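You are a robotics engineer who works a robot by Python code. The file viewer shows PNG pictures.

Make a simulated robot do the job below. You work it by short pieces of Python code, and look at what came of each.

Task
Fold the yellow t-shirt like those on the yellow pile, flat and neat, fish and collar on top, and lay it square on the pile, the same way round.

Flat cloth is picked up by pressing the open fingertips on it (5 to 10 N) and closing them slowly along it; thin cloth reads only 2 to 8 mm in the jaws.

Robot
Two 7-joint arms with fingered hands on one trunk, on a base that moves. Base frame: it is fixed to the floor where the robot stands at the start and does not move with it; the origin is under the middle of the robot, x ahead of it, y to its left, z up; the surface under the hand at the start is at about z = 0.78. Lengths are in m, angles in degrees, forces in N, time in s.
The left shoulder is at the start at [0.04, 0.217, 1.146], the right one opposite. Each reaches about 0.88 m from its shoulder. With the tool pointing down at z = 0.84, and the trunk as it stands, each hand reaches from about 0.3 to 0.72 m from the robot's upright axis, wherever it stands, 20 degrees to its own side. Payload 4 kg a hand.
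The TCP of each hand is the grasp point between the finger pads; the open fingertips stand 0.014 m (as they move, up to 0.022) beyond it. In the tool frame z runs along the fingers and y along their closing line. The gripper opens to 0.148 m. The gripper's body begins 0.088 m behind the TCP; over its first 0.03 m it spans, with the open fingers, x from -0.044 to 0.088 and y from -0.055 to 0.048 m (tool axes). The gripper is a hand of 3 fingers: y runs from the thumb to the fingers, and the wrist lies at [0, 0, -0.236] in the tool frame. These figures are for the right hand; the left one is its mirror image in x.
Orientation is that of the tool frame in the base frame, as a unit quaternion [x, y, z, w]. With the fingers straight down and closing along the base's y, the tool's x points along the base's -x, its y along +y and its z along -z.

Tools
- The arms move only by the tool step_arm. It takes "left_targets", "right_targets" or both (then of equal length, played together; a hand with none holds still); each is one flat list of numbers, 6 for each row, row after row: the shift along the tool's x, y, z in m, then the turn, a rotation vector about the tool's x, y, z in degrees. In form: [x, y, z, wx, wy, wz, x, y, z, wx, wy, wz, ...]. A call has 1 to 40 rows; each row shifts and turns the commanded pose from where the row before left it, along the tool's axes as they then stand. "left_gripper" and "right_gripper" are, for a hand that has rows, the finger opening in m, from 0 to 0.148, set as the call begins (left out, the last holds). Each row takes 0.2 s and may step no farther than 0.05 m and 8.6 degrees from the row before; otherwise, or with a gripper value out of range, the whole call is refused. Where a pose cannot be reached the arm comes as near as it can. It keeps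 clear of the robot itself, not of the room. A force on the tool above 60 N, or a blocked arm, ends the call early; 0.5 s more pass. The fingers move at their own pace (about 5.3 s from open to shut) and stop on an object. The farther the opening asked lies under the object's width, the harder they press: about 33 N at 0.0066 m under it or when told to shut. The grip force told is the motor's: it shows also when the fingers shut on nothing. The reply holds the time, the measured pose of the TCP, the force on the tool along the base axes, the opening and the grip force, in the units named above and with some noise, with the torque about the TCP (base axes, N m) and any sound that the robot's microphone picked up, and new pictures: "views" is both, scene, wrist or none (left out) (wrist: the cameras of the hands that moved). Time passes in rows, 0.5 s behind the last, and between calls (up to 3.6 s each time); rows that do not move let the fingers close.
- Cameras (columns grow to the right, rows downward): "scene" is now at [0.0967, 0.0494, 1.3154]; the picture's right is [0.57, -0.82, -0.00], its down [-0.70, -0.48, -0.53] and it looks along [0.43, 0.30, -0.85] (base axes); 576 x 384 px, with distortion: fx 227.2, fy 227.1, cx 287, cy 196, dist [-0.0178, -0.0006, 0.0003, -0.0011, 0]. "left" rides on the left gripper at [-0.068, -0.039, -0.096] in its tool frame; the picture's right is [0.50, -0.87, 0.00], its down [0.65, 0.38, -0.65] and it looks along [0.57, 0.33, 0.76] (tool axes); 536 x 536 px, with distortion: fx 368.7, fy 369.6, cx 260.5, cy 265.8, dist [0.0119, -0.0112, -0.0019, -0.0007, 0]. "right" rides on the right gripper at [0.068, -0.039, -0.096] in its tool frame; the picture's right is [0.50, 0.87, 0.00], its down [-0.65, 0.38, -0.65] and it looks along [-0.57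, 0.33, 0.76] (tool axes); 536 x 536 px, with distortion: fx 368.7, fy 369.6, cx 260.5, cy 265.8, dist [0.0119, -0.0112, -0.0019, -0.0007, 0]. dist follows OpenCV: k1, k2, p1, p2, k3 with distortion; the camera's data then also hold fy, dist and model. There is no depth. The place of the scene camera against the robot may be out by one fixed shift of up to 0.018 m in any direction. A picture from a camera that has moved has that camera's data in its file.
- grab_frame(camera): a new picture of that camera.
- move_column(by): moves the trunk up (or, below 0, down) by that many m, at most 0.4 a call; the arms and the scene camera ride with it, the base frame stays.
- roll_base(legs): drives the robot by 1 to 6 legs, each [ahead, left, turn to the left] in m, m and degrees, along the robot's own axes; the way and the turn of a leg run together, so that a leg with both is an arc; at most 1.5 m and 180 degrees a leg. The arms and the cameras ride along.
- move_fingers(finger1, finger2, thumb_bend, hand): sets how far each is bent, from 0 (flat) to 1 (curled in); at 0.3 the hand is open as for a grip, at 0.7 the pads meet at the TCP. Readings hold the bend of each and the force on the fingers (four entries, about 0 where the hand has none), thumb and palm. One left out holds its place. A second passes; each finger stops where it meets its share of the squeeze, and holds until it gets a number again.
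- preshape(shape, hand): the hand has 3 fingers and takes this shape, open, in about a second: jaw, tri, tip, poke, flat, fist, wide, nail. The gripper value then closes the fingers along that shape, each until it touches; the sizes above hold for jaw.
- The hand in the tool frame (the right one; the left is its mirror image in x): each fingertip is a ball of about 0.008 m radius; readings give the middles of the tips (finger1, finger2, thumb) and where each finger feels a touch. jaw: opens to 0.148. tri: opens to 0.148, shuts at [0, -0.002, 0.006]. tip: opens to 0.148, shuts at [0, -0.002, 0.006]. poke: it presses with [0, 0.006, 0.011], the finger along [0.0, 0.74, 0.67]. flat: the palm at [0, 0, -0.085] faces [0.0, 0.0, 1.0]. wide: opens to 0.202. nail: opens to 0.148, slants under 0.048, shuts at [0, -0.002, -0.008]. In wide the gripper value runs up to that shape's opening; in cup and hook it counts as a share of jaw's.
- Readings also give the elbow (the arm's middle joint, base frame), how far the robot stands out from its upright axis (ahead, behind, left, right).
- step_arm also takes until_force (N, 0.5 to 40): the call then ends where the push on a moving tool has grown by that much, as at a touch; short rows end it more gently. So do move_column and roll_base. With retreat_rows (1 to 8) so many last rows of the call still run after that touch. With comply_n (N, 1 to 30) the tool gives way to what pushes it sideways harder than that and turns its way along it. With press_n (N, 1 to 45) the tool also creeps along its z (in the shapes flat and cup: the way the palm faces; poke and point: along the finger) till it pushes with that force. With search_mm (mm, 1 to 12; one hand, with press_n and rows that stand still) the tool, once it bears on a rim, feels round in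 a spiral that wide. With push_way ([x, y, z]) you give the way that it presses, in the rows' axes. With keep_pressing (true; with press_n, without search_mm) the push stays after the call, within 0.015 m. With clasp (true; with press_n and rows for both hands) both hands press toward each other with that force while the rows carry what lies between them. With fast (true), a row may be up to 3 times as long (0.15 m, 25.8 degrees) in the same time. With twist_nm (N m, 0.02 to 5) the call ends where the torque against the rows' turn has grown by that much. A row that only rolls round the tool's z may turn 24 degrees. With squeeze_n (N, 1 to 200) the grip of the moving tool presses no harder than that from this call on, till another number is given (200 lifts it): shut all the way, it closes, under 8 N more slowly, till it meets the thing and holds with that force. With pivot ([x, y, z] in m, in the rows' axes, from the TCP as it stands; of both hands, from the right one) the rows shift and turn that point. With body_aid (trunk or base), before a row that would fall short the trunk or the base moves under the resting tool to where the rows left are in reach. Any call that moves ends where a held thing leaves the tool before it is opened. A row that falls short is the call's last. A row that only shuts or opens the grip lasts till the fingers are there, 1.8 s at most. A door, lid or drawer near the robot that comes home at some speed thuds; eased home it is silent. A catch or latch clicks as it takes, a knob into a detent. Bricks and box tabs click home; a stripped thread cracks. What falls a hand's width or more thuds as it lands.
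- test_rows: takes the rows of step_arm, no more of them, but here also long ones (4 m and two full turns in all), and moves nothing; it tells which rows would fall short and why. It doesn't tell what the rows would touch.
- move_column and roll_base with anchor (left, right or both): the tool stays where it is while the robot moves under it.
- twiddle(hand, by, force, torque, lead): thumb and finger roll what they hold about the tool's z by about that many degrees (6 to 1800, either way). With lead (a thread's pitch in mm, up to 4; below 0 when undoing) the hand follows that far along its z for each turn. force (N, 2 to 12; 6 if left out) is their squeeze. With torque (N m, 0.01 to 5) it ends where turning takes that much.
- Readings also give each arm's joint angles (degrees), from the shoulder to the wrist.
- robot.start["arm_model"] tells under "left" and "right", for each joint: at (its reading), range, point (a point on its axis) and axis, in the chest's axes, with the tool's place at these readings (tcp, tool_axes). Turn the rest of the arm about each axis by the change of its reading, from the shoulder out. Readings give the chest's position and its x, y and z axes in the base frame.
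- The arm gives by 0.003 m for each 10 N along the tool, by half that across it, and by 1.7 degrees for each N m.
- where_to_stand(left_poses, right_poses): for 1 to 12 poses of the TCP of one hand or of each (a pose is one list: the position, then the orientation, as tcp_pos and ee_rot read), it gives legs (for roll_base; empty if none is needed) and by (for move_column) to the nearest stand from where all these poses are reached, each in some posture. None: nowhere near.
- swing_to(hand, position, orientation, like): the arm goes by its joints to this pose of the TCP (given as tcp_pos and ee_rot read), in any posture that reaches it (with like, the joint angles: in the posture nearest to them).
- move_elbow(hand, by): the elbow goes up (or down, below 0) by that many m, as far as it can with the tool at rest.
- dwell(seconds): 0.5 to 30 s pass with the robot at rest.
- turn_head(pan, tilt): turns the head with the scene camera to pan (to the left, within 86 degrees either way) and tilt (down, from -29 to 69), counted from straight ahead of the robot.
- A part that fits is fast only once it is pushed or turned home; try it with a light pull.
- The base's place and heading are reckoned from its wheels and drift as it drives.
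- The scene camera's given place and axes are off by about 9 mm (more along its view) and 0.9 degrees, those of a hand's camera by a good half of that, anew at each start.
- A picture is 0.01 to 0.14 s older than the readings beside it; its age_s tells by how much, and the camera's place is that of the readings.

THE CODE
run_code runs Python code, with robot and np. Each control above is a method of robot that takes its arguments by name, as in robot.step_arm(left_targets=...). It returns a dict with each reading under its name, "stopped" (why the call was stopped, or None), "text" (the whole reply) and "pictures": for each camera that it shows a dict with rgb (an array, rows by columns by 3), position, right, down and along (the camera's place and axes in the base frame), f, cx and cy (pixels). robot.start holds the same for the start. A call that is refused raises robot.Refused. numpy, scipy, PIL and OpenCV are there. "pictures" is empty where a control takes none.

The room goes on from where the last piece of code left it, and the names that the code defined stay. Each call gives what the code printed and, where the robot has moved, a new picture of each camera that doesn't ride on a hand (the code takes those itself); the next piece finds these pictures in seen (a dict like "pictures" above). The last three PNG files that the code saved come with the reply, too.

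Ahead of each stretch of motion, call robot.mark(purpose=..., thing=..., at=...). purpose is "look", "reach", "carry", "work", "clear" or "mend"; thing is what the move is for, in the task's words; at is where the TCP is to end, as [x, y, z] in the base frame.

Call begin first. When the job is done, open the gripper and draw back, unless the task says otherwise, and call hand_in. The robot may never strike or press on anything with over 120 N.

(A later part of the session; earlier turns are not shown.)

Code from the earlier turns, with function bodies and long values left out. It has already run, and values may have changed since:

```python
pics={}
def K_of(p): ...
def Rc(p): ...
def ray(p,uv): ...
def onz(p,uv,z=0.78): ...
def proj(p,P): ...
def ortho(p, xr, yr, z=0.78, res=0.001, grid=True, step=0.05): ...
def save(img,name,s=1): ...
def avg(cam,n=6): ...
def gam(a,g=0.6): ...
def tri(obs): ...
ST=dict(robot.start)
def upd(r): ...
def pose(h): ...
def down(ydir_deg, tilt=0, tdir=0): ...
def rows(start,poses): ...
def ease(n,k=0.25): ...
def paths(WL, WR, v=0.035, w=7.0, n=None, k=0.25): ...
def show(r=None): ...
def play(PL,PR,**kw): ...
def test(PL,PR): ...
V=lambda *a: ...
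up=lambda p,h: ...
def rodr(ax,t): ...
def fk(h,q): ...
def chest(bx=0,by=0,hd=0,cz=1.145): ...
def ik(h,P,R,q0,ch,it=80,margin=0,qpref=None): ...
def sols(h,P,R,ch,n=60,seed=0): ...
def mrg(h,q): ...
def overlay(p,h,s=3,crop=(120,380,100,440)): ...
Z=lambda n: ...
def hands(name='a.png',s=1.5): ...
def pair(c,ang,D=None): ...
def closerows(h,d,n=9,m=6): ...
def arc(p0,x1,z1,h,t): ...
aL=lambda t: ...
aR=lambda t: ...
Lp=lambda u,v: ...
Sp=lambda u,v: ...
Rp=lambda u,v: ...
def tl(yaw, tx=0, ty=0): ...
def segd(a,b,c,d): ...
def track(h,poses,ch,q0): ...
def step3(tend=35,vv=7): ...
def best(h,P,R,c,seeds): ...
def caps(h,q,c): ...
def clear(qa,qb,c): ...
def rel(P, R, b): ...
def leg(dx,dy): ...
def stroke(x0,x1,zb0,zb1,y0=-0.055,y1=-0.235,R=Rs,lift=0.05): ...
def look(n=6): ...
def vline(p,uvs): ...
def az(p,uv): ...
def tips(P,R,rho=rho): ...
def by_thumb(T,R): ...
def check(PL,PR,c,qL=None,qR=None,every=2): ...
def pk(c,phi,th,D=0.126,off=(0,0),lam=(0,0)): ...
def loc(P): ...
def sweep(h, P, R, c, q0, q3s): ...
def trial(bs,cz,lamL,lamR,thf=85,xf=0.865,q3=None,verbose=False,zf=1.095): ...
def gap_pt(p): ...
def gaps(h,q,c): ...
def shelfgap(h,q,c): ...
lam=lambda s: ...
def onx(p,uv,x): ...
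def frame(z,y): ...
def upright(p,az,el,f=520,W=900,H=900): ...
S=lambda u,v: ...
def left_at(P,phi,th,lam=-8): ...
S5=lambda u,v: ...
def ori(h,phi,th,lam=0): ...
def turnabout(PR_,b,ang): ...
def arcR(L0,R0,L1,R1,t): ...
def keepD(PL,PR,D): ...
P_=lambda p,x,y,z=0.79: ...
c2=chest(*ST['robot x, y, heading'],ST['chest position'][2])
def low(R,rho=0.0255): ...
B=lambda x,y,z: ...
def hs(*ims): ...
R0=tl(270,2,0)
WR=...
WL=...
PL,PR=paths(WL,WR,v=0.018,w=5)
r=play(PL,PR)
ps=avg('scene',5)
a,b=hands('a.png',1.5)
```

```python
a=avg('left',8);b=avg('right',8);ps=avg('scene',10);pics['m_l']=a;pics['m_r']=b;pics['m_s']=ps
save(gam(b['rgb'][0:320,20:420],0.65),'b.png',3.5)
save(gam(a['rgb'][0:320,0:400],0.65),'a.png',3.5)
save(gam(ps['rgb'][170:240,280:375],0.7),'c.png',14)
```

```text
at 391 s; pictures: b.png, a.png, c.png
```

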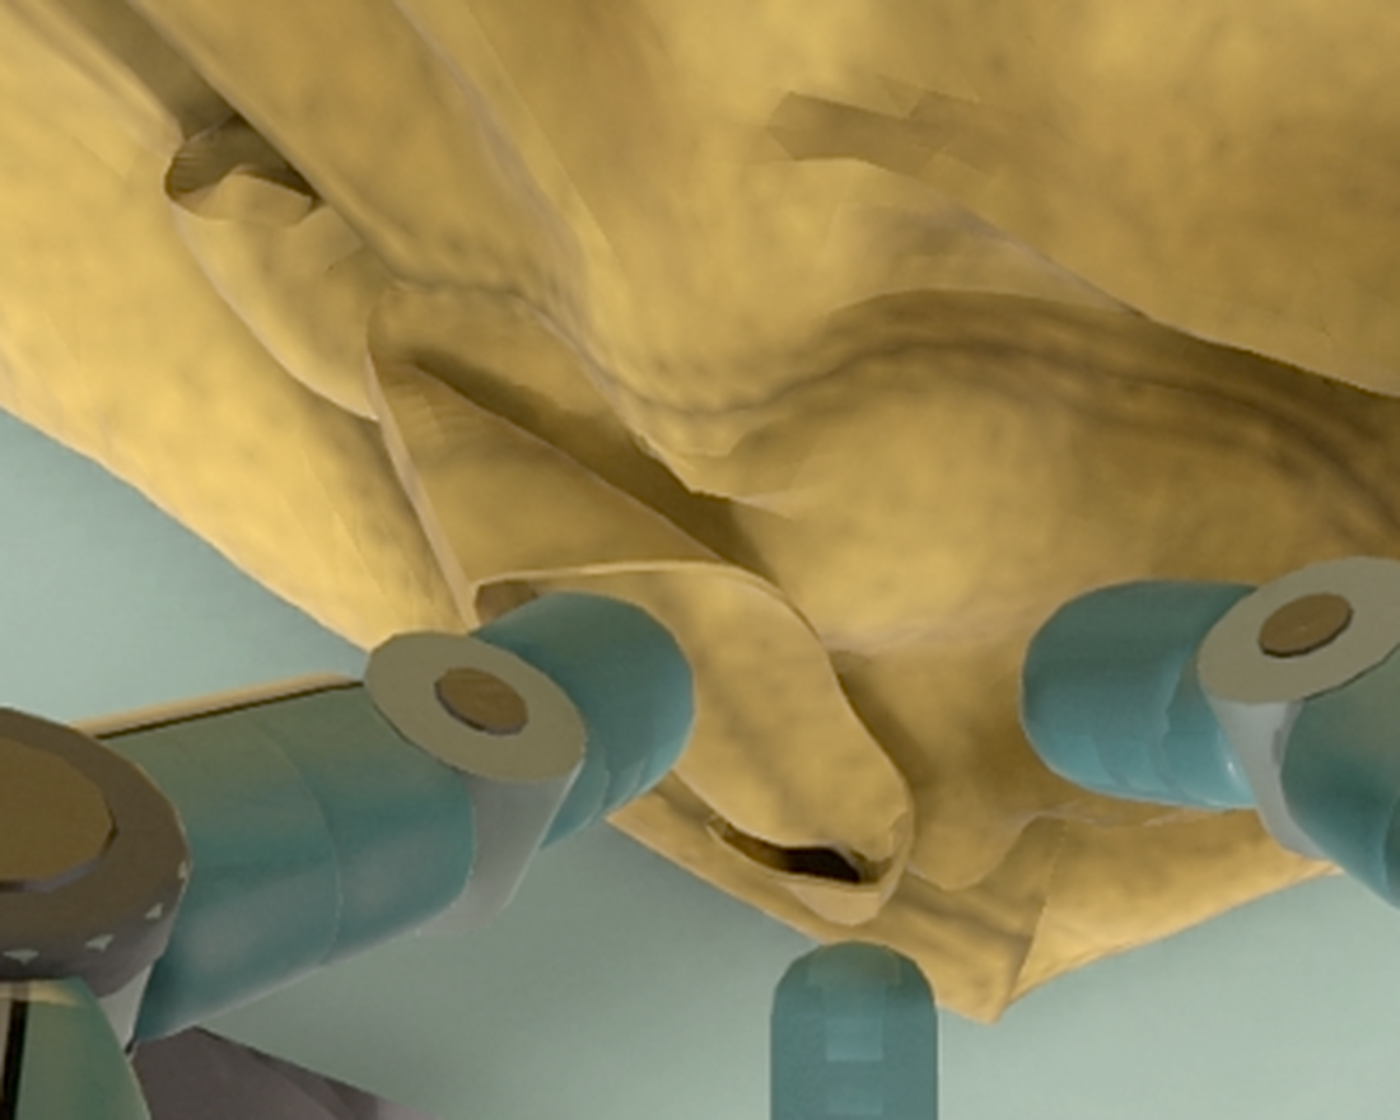

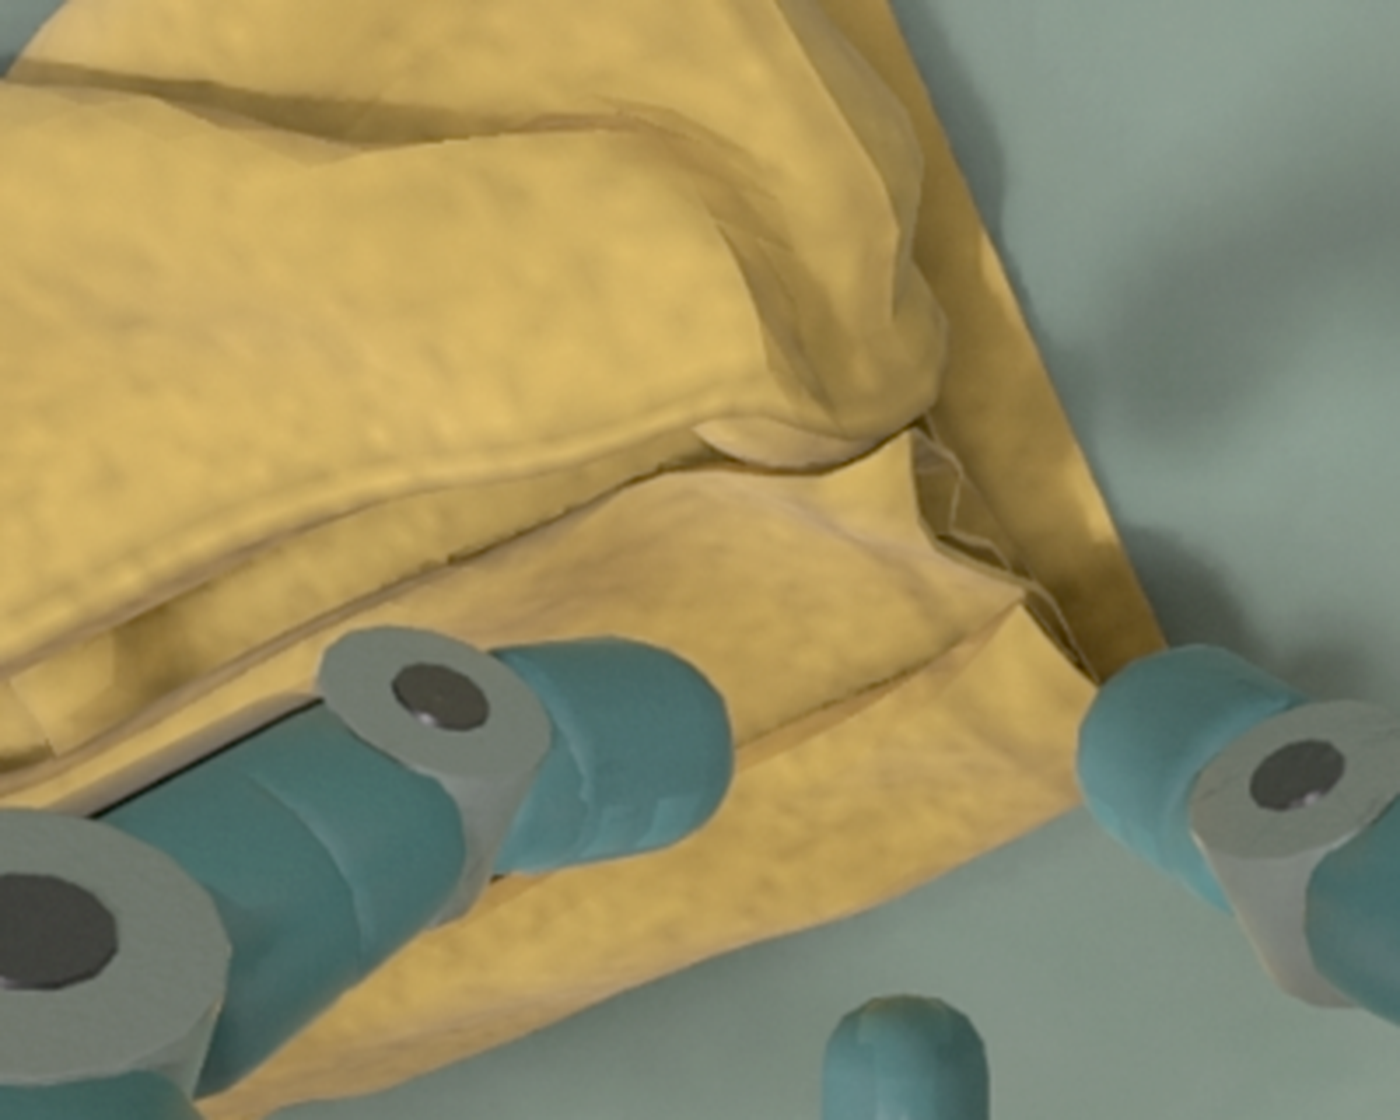

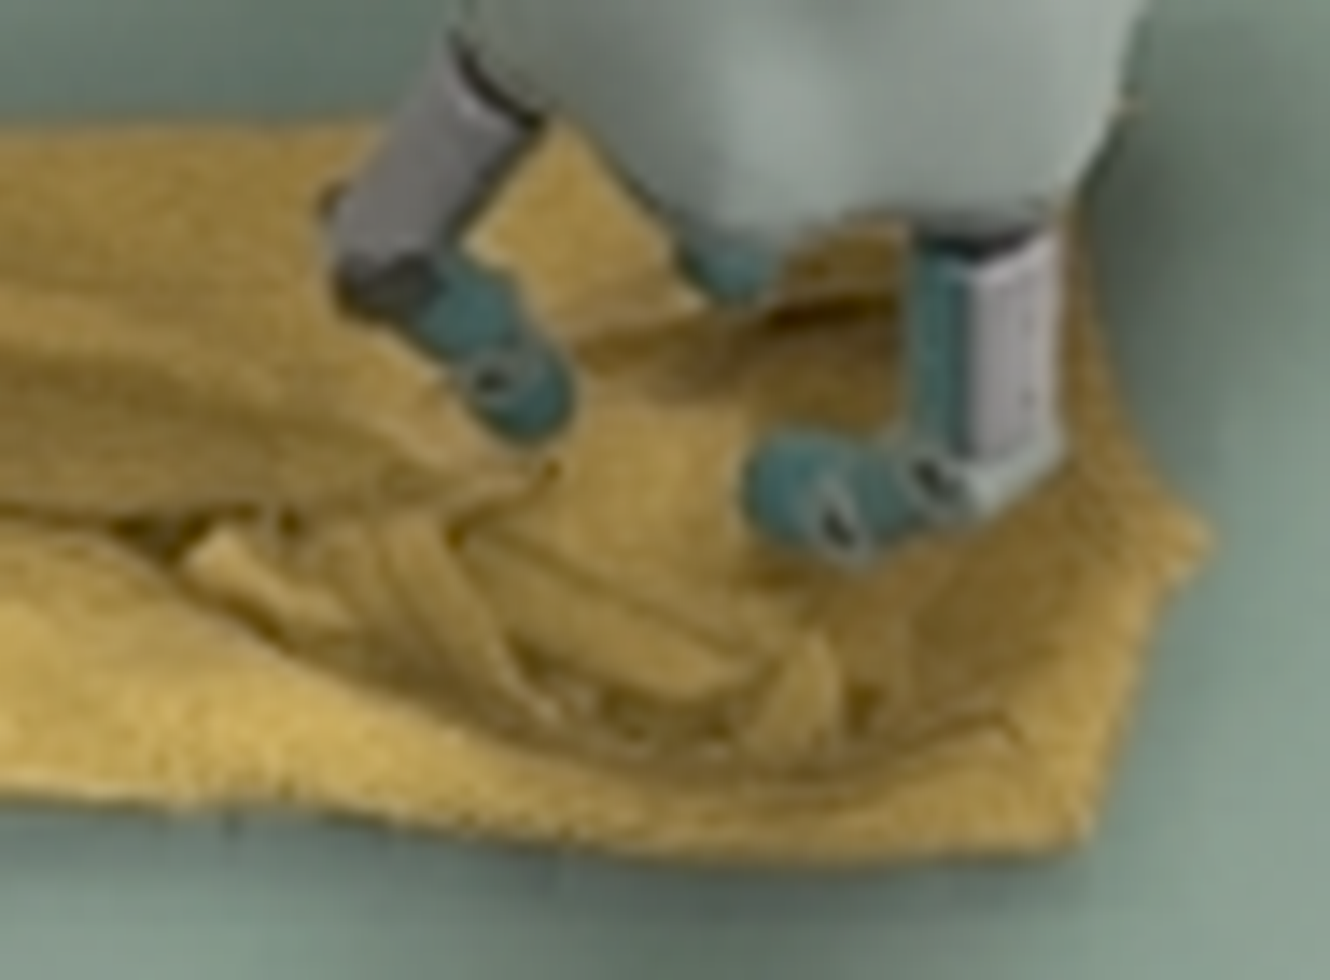

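```python
B=lambda u,v:(u/3.5+20,v/3.5);A=lambda u,v:(u/3.5,v/3.5);S=lambda u,v:(u/14+280,v/14+170)
print('near shoulder corner',tri([(b,B(997,1020)),(ps,S(1085,845))]))
print('tip top',tri([(b,B(905,815)),(ps,S(830,635))]))
print('tip 2',tri([(b,B(880,880)),(ps,S(820,660))]))
print('rim low corner',tri([(b,B(480,590)),(ps,S(400,510))]))
print('rim low corner2',tri([(b,B(480,590)),(ps,S(540,700))]))
print('near cuff corner',tri([(b,B(170,180)),(ps,S(190,565))]))
print('armpit',tri([(b,B(380,300)),(ps,S(290,525))]))
for z in (0.795,0.805,0.815):
    print(z,onz(b,[B(905,815),B(880,880),B(740,570),B(480,590),B(715,825)],z)[:,:2].round(3).tolist())
print(onz(a,[A(912,430),A(1022,600),A(690,470),A(1160,640),A(945,330)],0.793)[:,:2].round(3).tolist())
```

```text
near shoulder corner (array([0.39004807, 0.07219935, 0.78486307]), [array([-0.1, -0.1]), array([ 0., -0.])])
tip top (array([0.42839399, 0.11464886, 0.79977684]), [array([4.1, 2.5]), array([-1. ,  0.3])])
tip 2 (array([0.42076056, 0.11724454, 0.8066387 ]), [array([0.1, 0.1]), array([-0.,  0.])])
rim low corner (array([0.4468125 , 0.18676611, 0.82793249]), [array([-6.1, -4.4]), array([1.1, 0. ])])
rim low corner2 (array([0.42615751, 0.17495376, 0.7948699 ]), [array([17.1, 13.7]), array([-4. , -0.2])])
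near cuff corner (array([0.45812902, 0.22668124, 0.79922419]), [array([6.9, 6.6]), array([-1.1, -0.3])])
armpit (array([0.46036845, 0.20555614, 0.80398325]), [array([0.2, 0.2]), array([-0., -0.])])
0.795 [[0.426, 0.115], [0.414, 0.112], [0.449, 0.155], [0.429, 0.185], [0.41, 0.14]]
0.805 [[0.432, 0.12], [0.42, 0.117], [0.453, 0.157], [0.434, 0.184], [0.417, 0.143]]
0.815 [[0.437, 0.124], [0.426, 0.121], [0.457, 0.159], [0.439, 0.184], [0.423, 0.145]]
[[0.518, 0.479], [0.546, 0.48], [0.508, 0.452], [0.562, 0.494], [0.51, 0.488]]
at 391 s; pictures: none, as the robot has not moved
```

```python
robot.mark(purpose='mend',thing='far flap of the yellow t-shirt, dragged too far in',at=[0.436,0.135,0.809])
R0=tl(270,0,0)
WR=[pose('right'),(V(0.437,0.135,0.835),R0),(V(0.436,0.135,0.809),R0)]
WL=[pose('left'),(V(0.541,0.466,0.83),R0),(V(0.541,0.466,0.802),R0)]
PL,PR=paths(WL,WR,n=6)
r=play(PL+[PL[-1]]*2,PR+[PR[-1]]*2,left_gripper=0.04,right_gripper=0.042);show(r)
a,b=hands('a.png',1.5)
```

```text
stopped: None t 392.5
left [0.541, 0.4665, 0.8025] z-axis [ 0.  0. -1.] F [0.2, -0.1, 1.3] open 0.0394 grip 0.0 q [100.8, 34.0, -123.3, 104.1, 112.5, -72.5, -2.4] elb [0.414, 0.681, 1.172]
right [0.4357, 0.1352, 0.8095] z-axis [-0. -0. -1.] F [0.5, -0.1, 0.1] open 0.0401 grip 0.1 q [95.9, 35.2, -115.1, 126.0, -122.8, 82.5, -23.0] elb [0.406, -0.124, 1.149]
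base [0.0537, 0.2819, -0.4] chest [0.0611, 0.2844, 1.128]
   left_mean force : [0.05, 0.07, 1.08]
   right_mean force : [-0.01, 0.02, -0.39]
   left joints allow a turn about the tool's z of : [180.0, -180.0]
   right joints allow a turn about the tool's z of : [230.0, -160.0]
at 393 s; pictures: scene, a.png
```

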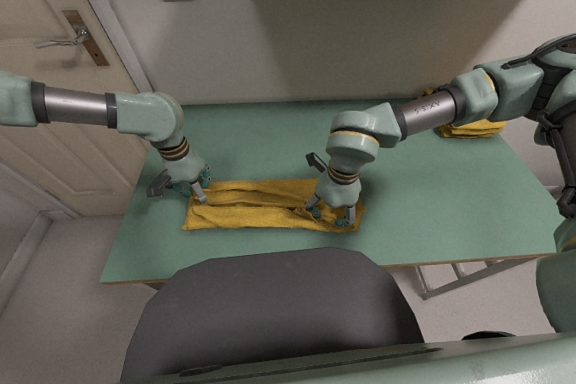

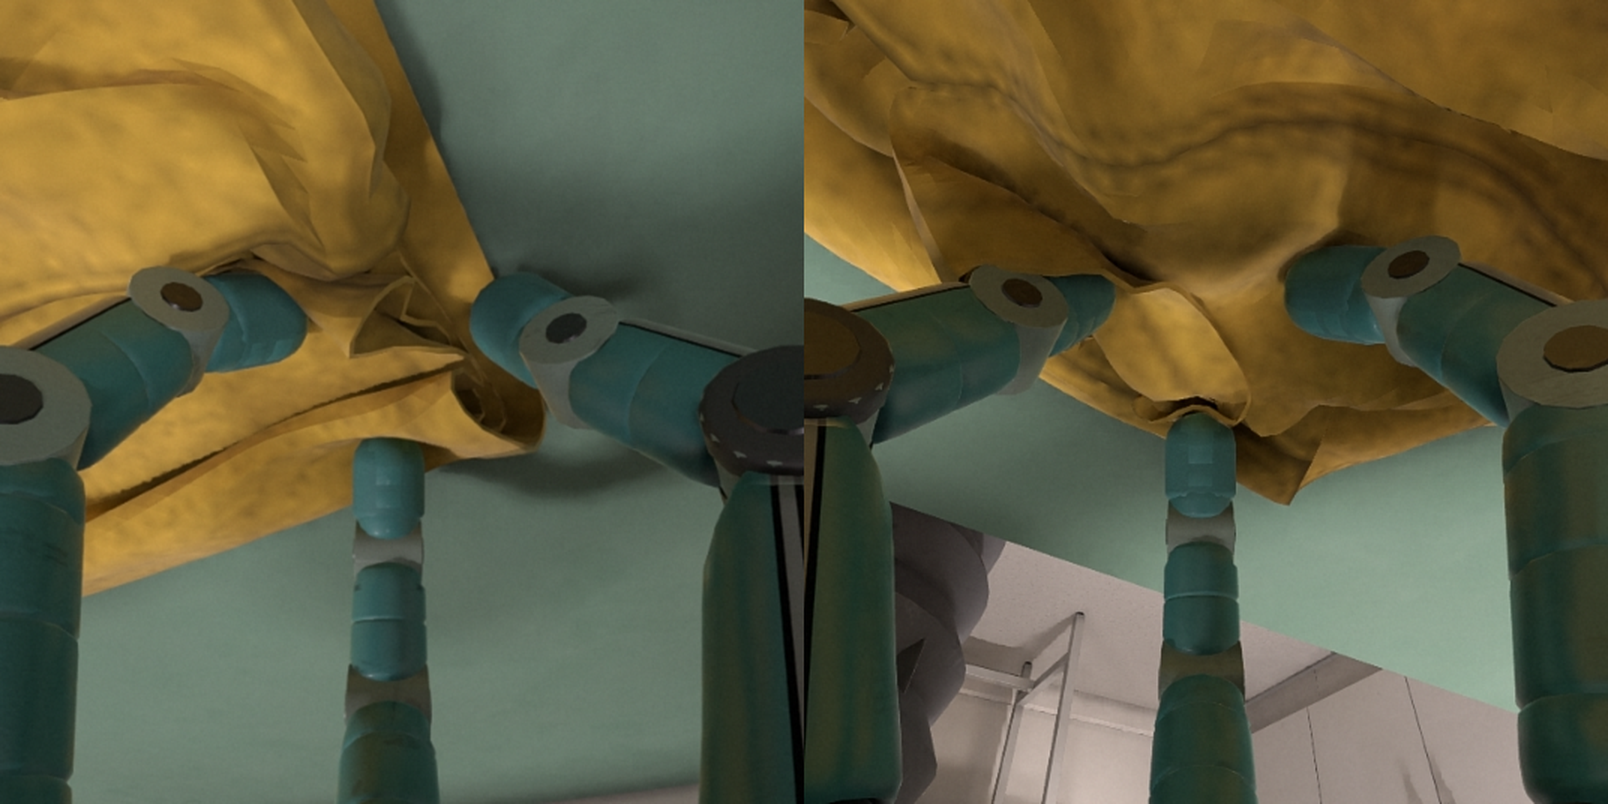

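```python
r=upd(robot.step_arm(left_targets=Z(9),right_targets=Z(9),left_gripper=0.0,right_gripper=0.0));show(r)
a,b=hands('a.png',1.5)
```

```text
stopped: None t 396.5
left [0.5412, 0.4662, 0.8029] z-axis [ 0.  0. -1.] F [0.7, 0.0, 4.2] open 0.0 grip 33.4 q [100.8, 34.0, -123.2, 104.1, 112.5, -72.4, -2.4] elb [0.414, 0.681, 1.172]
right [0.4356, 0.1353, 0.8087] z-axis [-0. -0. -1.] F [0.1, 0.7, 0.3] open 0.0 grip 33.1 q [95.8, 35.2, -115.2, 126.0, -122.9, 82.5, -22.9] elb [0.406, -0.124, 1.148]
base [0.0537, 0.2819, -0.4] chest [0.061, 0.2843, 1.128]
   left_mean force : [0.53, -0.28, 2.73]
   right_mean force : [0.22, 0.22, 0.11]
   left joints allow a turn about the tool's z of : [180.0, -180.0]
   right joints allow a turn about the tool's z of : [230.0, -160.0]
at 397 s; pictures: scene, a.png
```

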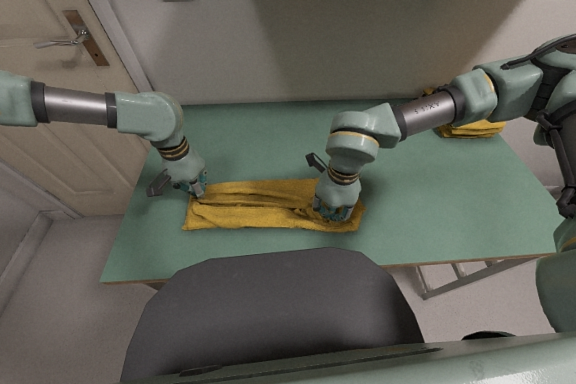

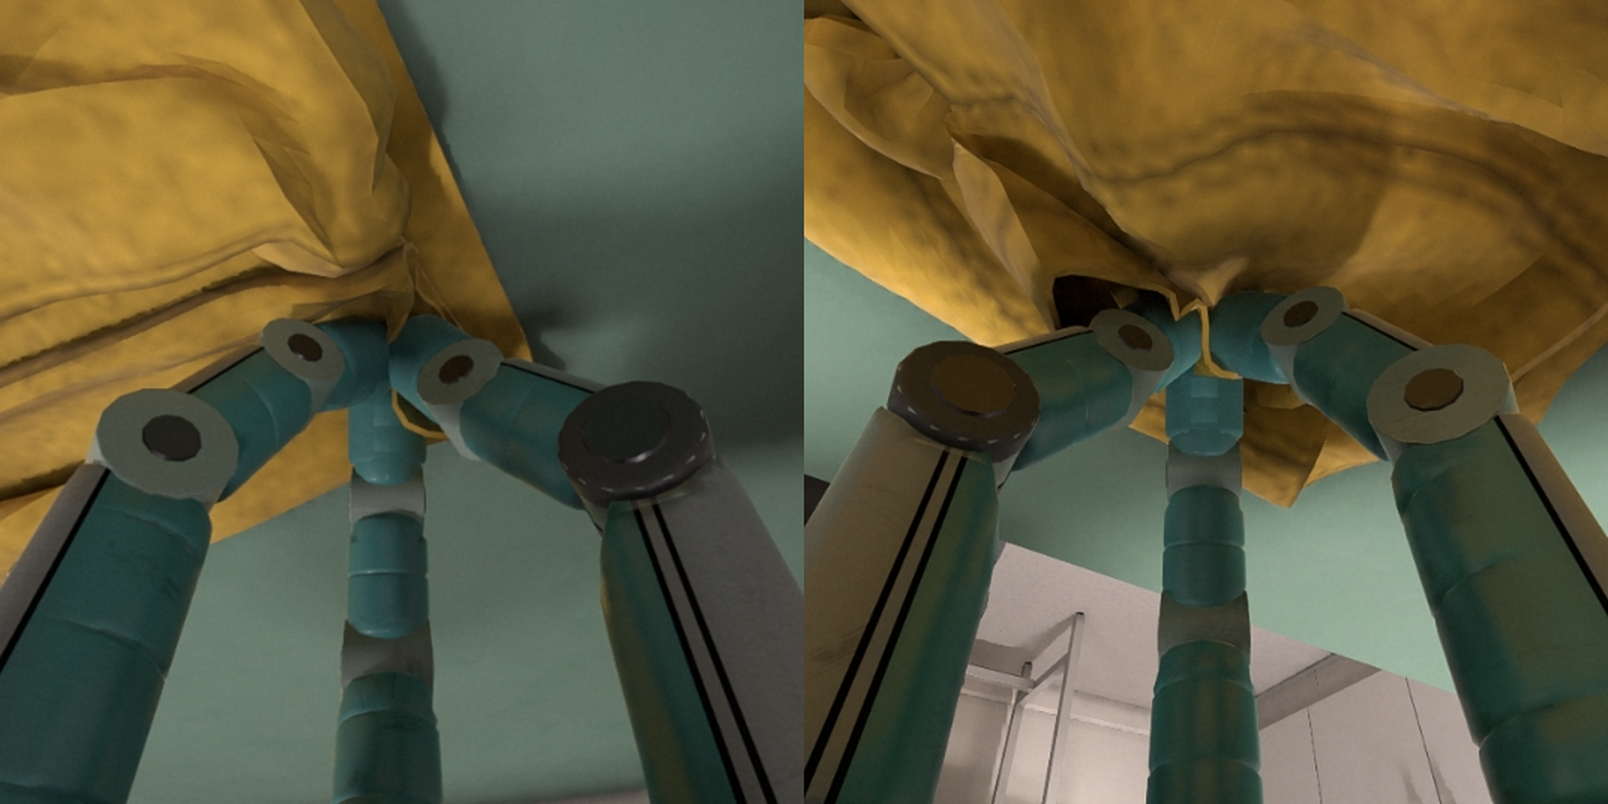

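```python
robot.mark(purpose='mend',thing='lift the far flap and draw the pleat out',at=[0.665,0.14,0.925])
WR=[pose('right'),(V(0.465,0.136,0.872),R0),(V(0.54,0.138,0.922),R0),(V(0.61,0.14,0.936),R0),(V(0.665,0.14,0.925),tl(270,2,0))]
WL=[pose('left'),(V(0.555,0.468,0.826),R0),(V(0.59,0.47,0.843),R0),(V(0.628,0.472,0.848),R0),(V(0.66,0.473,0.84),tl(270,2,0))]
PL,PR=paths(WL,WR,v=0.024)
print(len(PL)); test(PL,PR)
r=play(PL,PR);show(r)
ps=avg('scene',6);a,b=hands('a.png',1.5)
save(gam(ps['rgb'][130:245,170:380],0.8),'c.png',7)
save(gam(ortho(ps,(0.33,0.73),(-0.05,0.6),z=0.79,res=0.0005),0.8),'o.png')
```

```text
15
every row is in reach
stopped: None t 400.9
left [0.6598, 0.4727, 0.8386] z-axis [ 0.03  0.   -1.  ] F [-0.3, -0.4, 0.1] open 0.0 grip 32.6 q [98.3, 26.5, -116.6, 74.4, 125.7, -81.6, -21.7] elb [0.437, 0.636, 1.165]
right [0.6654, 0.1388, 0.9255] z-axis [ 0.04  0.   -1.  ] F [-0.4, 0.4, -0.9] open 0.0 grip 33.0 q [104.5, 20.4, -111.7, 70.6, -100.8, 92.8, -71.9] elb [0.437, -0.037, 1.206]
base [0.0537, 0.2819, -0.4] chest [0.0623, 0.2845, 1.1279]
   left joints allow a turn about the tool's z of : [160.0, -210.0]
   right joints allow a turn about the tool's z of : [250.0, -100.0]
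at 402 s; pictures: scene, a.png, c.png, o.png
```

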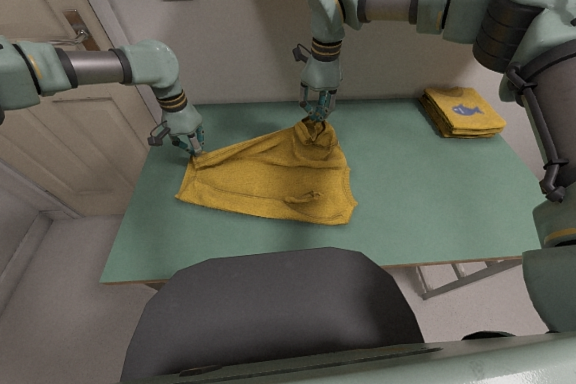

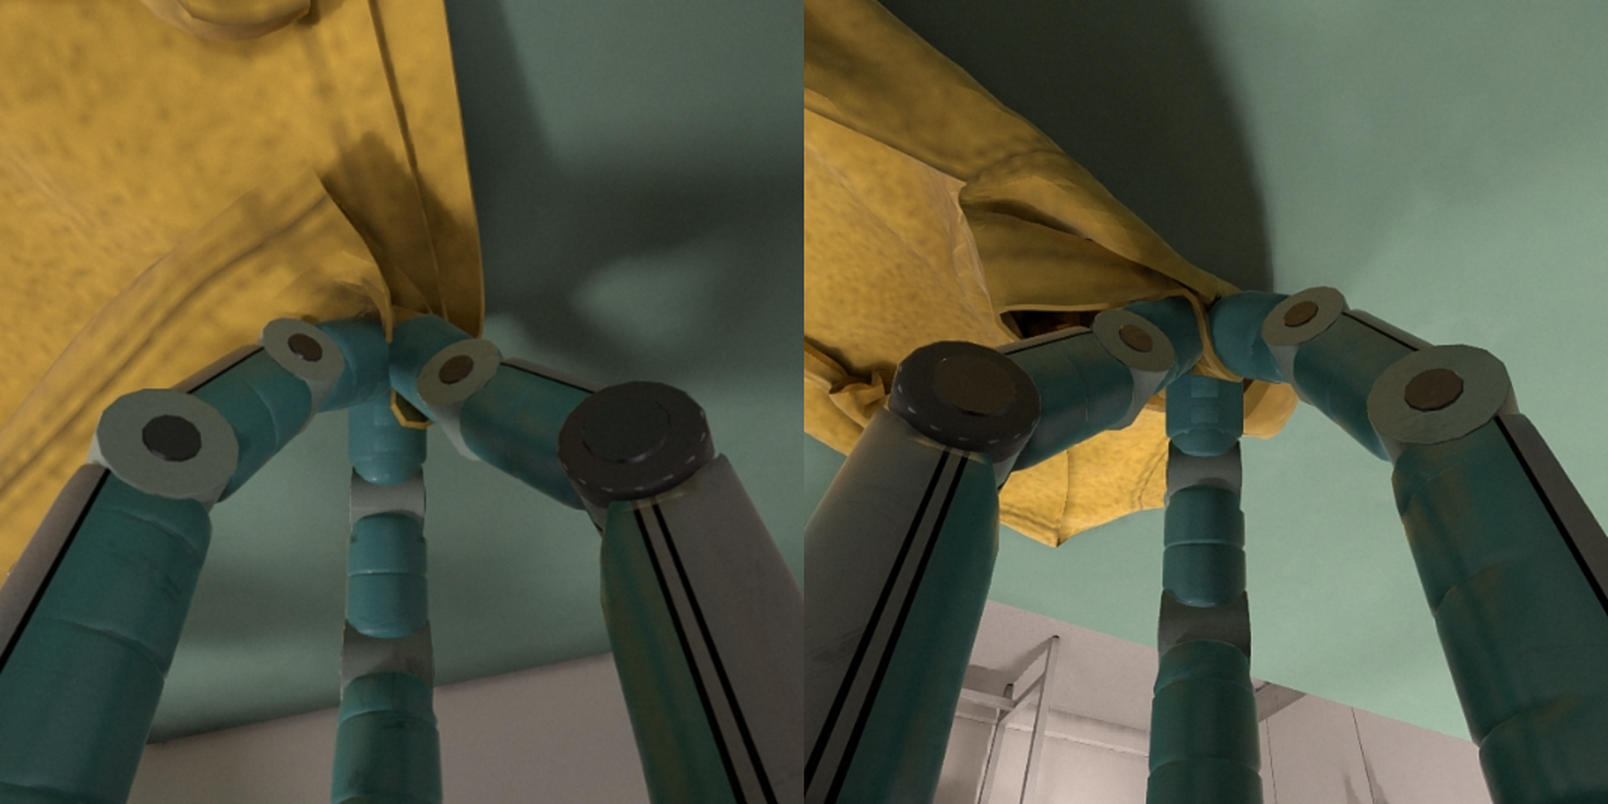

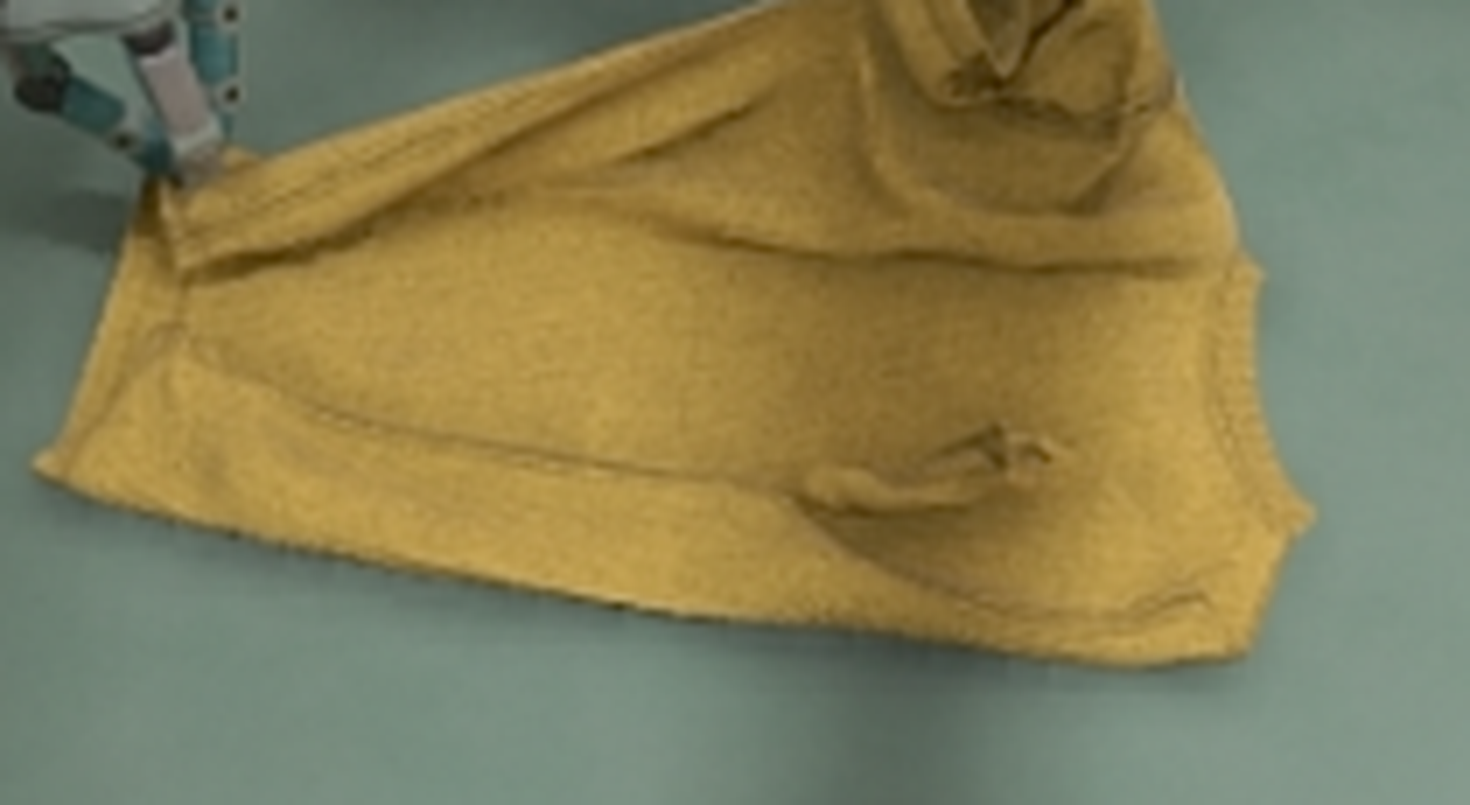

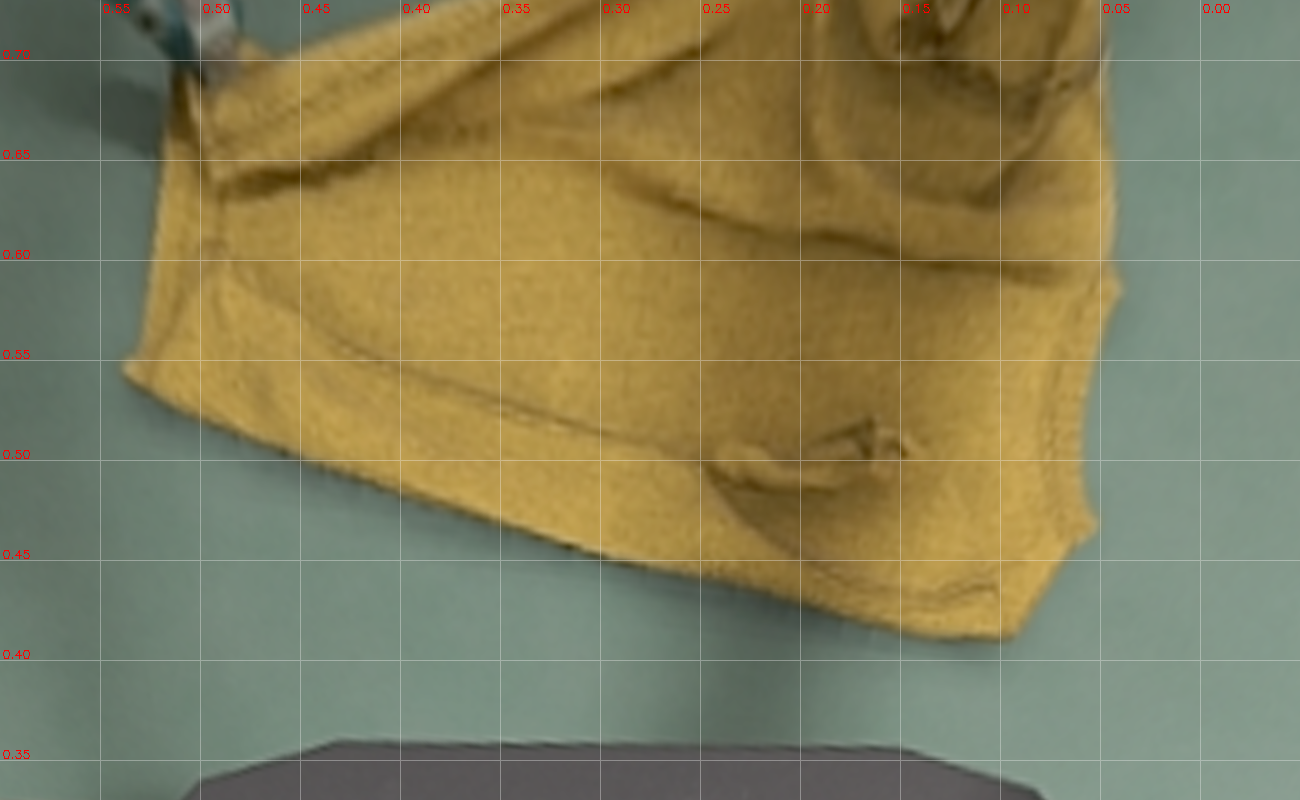

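```python
robot.mark(purpose='mend',thing='set the hem down, as two layers too many were pinched',at=[0.662,0.474,0.813])
WL=[pose('left'),(V(0.664,0.474,0.813),tl(270,2,0))]
PL,_=paths(WL,None,n=4)
r=play(PL,None)
PL=[(V(0.664,0.474,0.813+z),tl(270,2,0)) for z in (0,0,0.001,0.003,0.007,0.014,0.025,0.036,0.044,0.047)]
r=play(PL,None,left_gripper=0.038);show(r)
ps=avg('scene',6);a,b=hands('a.png',1.5)
save(gam(ortho(ps,(0.36,0.80),(-0.02,0.6),z=0.79,res=0.0005),0.8),'o.png')
save(gam(ortho(a,(0.52,0.78),(0.30,0.56),z=0.79,res=0.0003,step=0.02),0.7),'b.png')
```

```text
stopped: None t 405.7
left [0.6641, 0.4744, 0.8599] z-axis [ 0.04 -0.   -1.  ] F [-0.2, -0.5, 0.2] open 0.0377 grip 0.0 q [100.6, 26.6, -116.6, 74.2, 127.8, -83.1, -21.9] elb [0.435, 0.637, 1.177]
right [0.6655, 0.139, 0.9254] z-axis [ 0.04  0.   -1.  ] F [-0.2, 0.2, -0.8] open 0.0 grip 32.9 q [104.6, 20.4, -111.7, 70.6, -100.8, 92.9, -71.9] elb [0.437, -0.037, 1.206]
base [0.0537, 0.2819, -0.4] chest [0.0624, 0.2846, 1.1275]
   left joints allow a turn about the tool's z of : [160.0, -210.0]
at 407 s; pictures: scene, a.png, o.png, b.png
```

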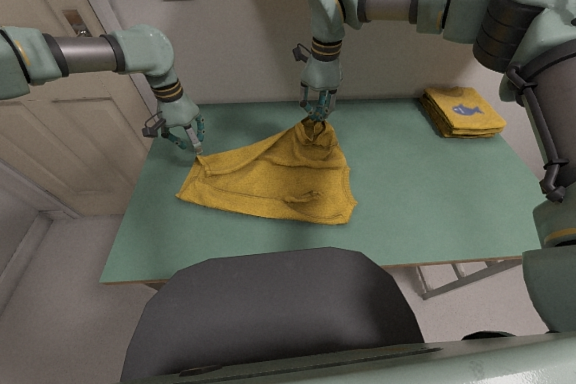

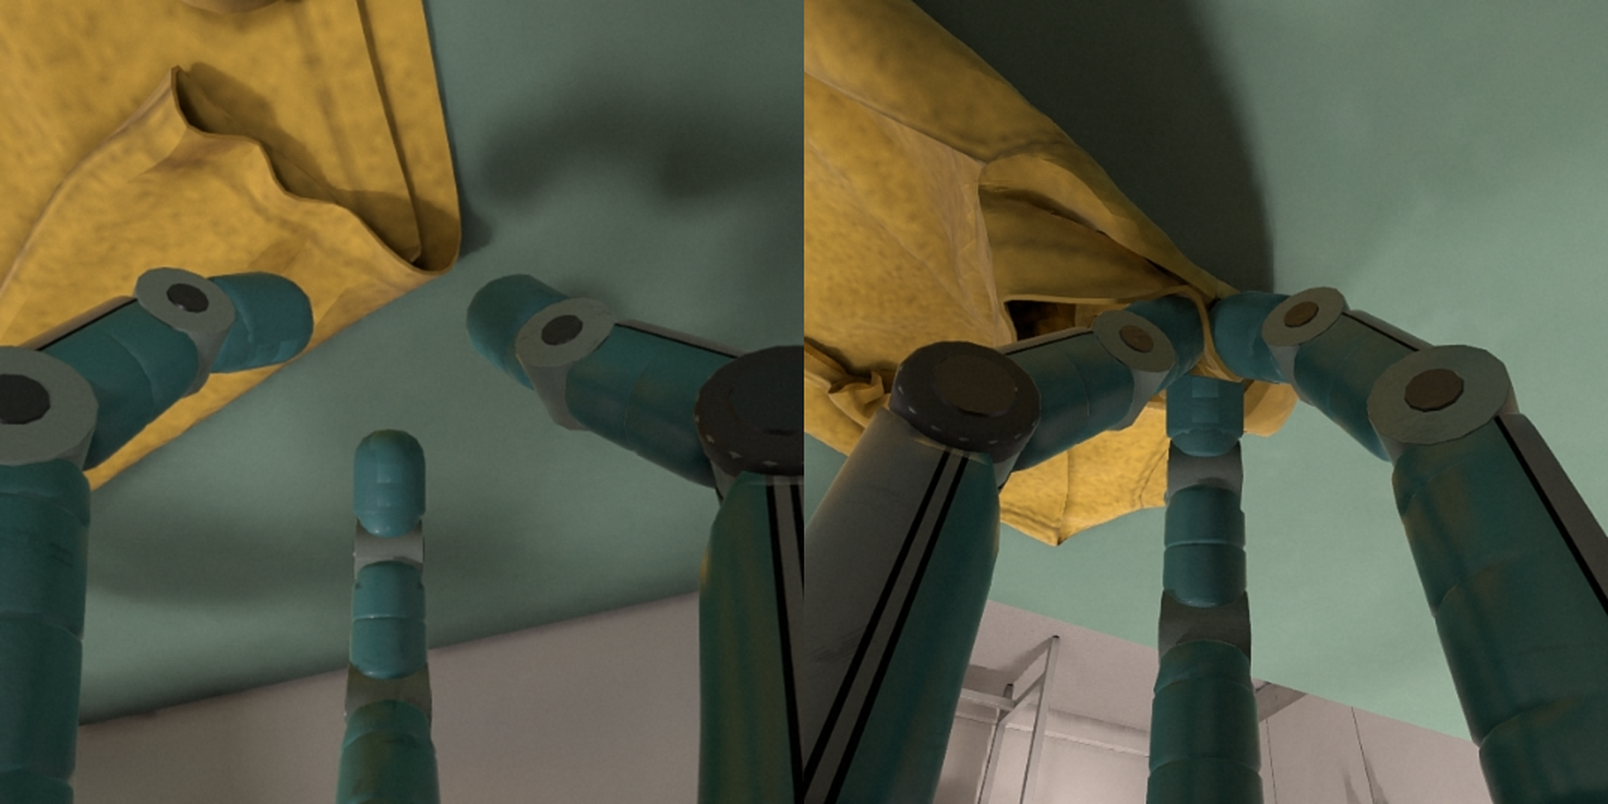

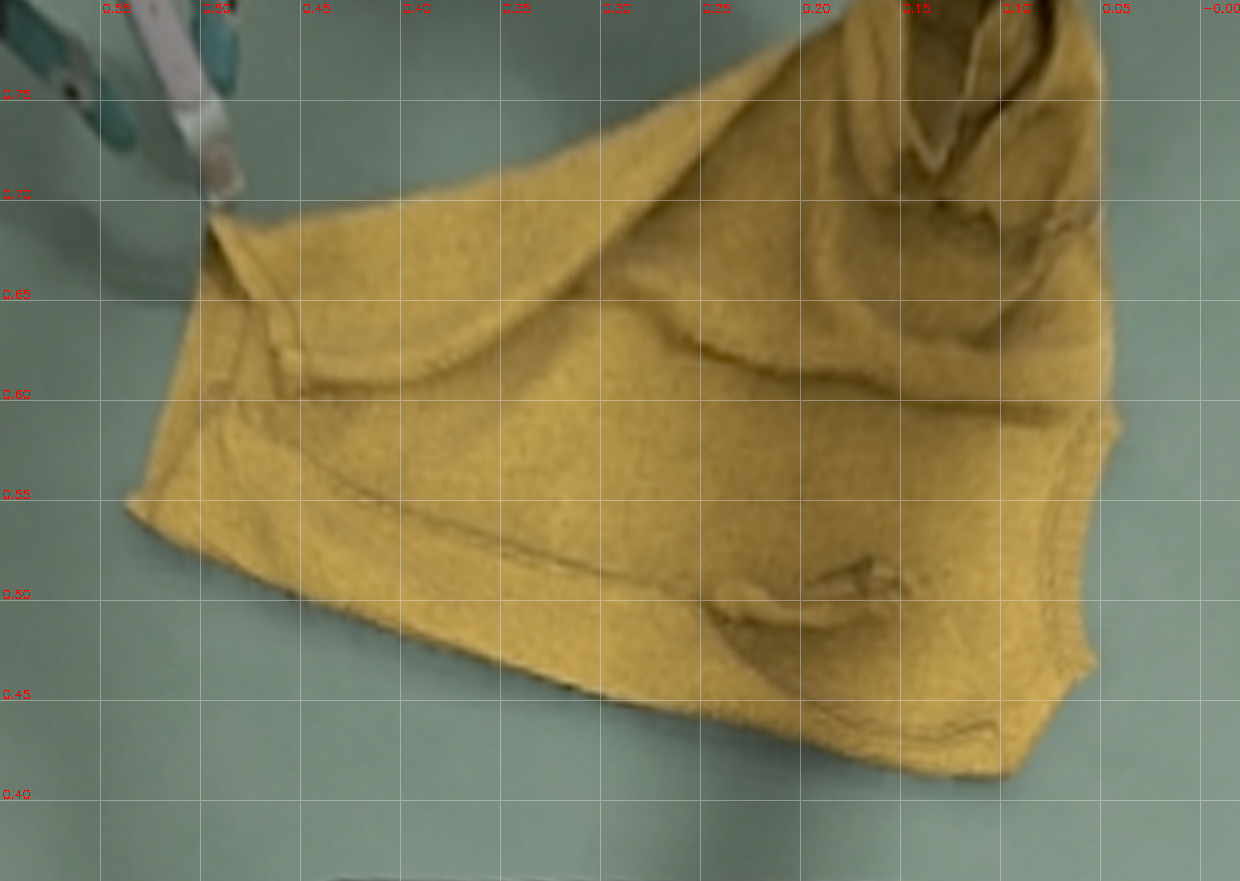

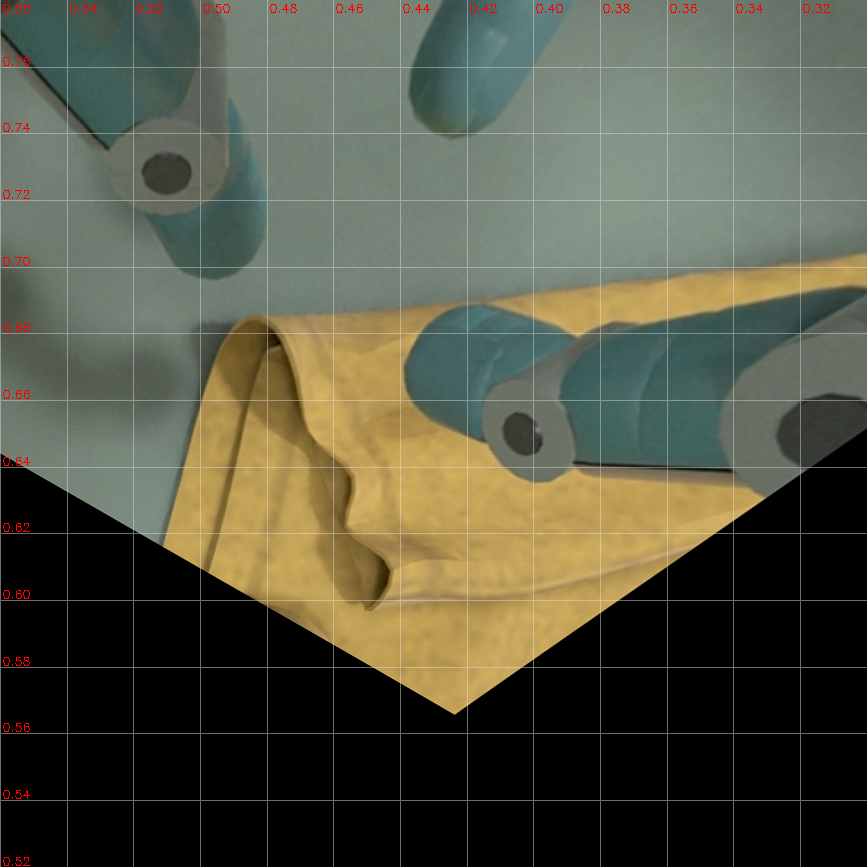

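```python
cc=(V(*ST['chest position']),c2[1])
RLs=tl(270,0,-4)
WL=[pose('left'),(V(0.60,0.40,0.875),tl(270,1,-1)),(V(0.515,0.24,0.87),RLs),(V(0.505,0.185,0.845),RLs),(V(0.505,0.18,0.805),RLs),(V(0.555,0.172,0.81),RLs)]
WR=[pose('right'),(V(0.665,0.139,0.925),tl(270,2,6)),(V(0.668,0.139,0.922),tl(270,0,16)),(V(0.668,0.139,0.922),tl(270,0,20)),(V(0.668,0.139,0.922),tl(270,0,20)),(V(0.668,0.139,0.922),tl(270,0,20))]
PL,PR=paths(WL,WR,v=0.035)
check(PL,PR,cc,every=2);test(PL,PR)
WR=[pose('right')]*6
PL,PR=paths(WL,WR,v=0.035)
check(PL,PR,cc,every=2);test(PL,PR)
save(gam(ps['rgb'][180:215,275:335],0.7),'c.png',20)
```

```text
0 [0.661 0.303 0.894] e 0.000 0.000 shelf 0.066 -0.003 arm 0.187 [ 100   26 -117   75  128  -83  -21] [ 104   20 -112   69 -100   93  -73]
2 [0.646 0.287 0.898] e 0.000 0.000 shelf 0.069 -0.003 arm 0.169 [ 103   25 -118   82  128  -82  -14] [ 103   22 -110   69  -99   92  -74]
4 [0.628 0.262 0.9  ] e 0.000 0.000 shelf 0.084 -0.002 arm 0.143 [ 105   22 -118   90  127  -79   -5] [ 102   24 -108   69  -97   90  -75]
6 [0.61  0.234 0.899] e 0.000 0.000 shelf 0.107 0.001 arm 0.120 [ 106   16 -118   95  126  -75    4] [ 100   25 -106   68  -95   89  -77]
8 [0.596 0.203 0.897] e 0.000 0.000 shelf 0.128 0.005 arm 0.096 [ 106    9 -117   96  125  -72   10] [  99   26 -105   67  -93   89  -79]
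10 [0.588 0.17  0.891] e 0.000 0.000 shelf 0.142 0.009 arm 0.072 [ 104    0 -116   91  126  -71   14] [  97   28 -103   66  -91   88  -81]
12 [0.586 0.16  0.864] e 0.000 0.000 shelf 0.156 0.011 arm 0.059 [  98   -5 -118   86  120  -68   15] [  97   28 -102   66  -90   87  -82]
14 [0.603 0.156 0.865] e 0.000 0.000 shelf 0.150 0.011 arm 0.028 [  96   -6 -117   77  124  -72    8] [  97   28 -102   66  -90   87  -82]
15 [0.612 0.156 0.866] e 0.000 0.000 shelf 0.147 0.011 arm 0.014 [  95   -7 -116   72  126  -74    4] [  97   28 -102   66  -90   87  -82]
every row is in reach
0 [0.661 0.303 0.894] e 0.000 0.000 shelf 0.066 -0.003 arm 0.185 [ 100   26 -117   75  128  -83  -21] [ 104   20 -112   69 -100   93  -73]
2 [0.647 0.287 0.898] e 0.000 0.000 shelf 0.069 -0.003 arm 0.157 [ 103   25 -118   82  128  -82  -14] [ 104   20 -112   69 -100   93  -73]
4 [0.628 0.262 0.9  ] e 0.000 0.000 shelf 0.084 -0.003 arm 0.117 [ 105   22 -118   90  127  -79   -5] [ 104   20 -112   69 -100   93  -73]
6 [0.61  0.234 0.9  ] e 0.000 0.000 shelf 0.107 -0.003 arm 0.081 [ 106   16 -118   95  126  -75    4] [ 104   20 -112   69 -100   93  -73]
8 [0.595 0.203 0.899] e 0.000 0.000 shelf 0.128 -0.003 arm 0.053 [ 106    9 -117   96  125  -72   10] [ 104   20 -112   69 -100   93  -73]
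10 [0.586 0.17  0.892] e 0.000 0.000 shelf 0.142 -0.003 arm 0.032 [ 104    0 -116   91  126  -71   14] [ 104   20 -112   69 -100   93  -73]
12 [0.585 0.16  0.865] e 0.000 0.000 shelf 0.156 -0.003 arm 0.036 [  98   -5 -118   86  120  -68   15] [ 104   20 -112   69 -100   93  -73]
14 [0.602 0.156 0.866] e 0.000 0.000 shelf 0.150 -0.003 arm 0.003 [  96   -6 -117   77  124  -72    8] [ 104   20 -112   69 -100   93  -73]
15 [0.61  0.156 0.868] e 0.000 0.000 shelf 0.147 -0.003 arm -0.013 [  95   -7 -116   72  126  -74    4] [ 104   20 -112   69 -100   93  -73]
every row is in reach
at 410 s; pictures: scene, c.png
```

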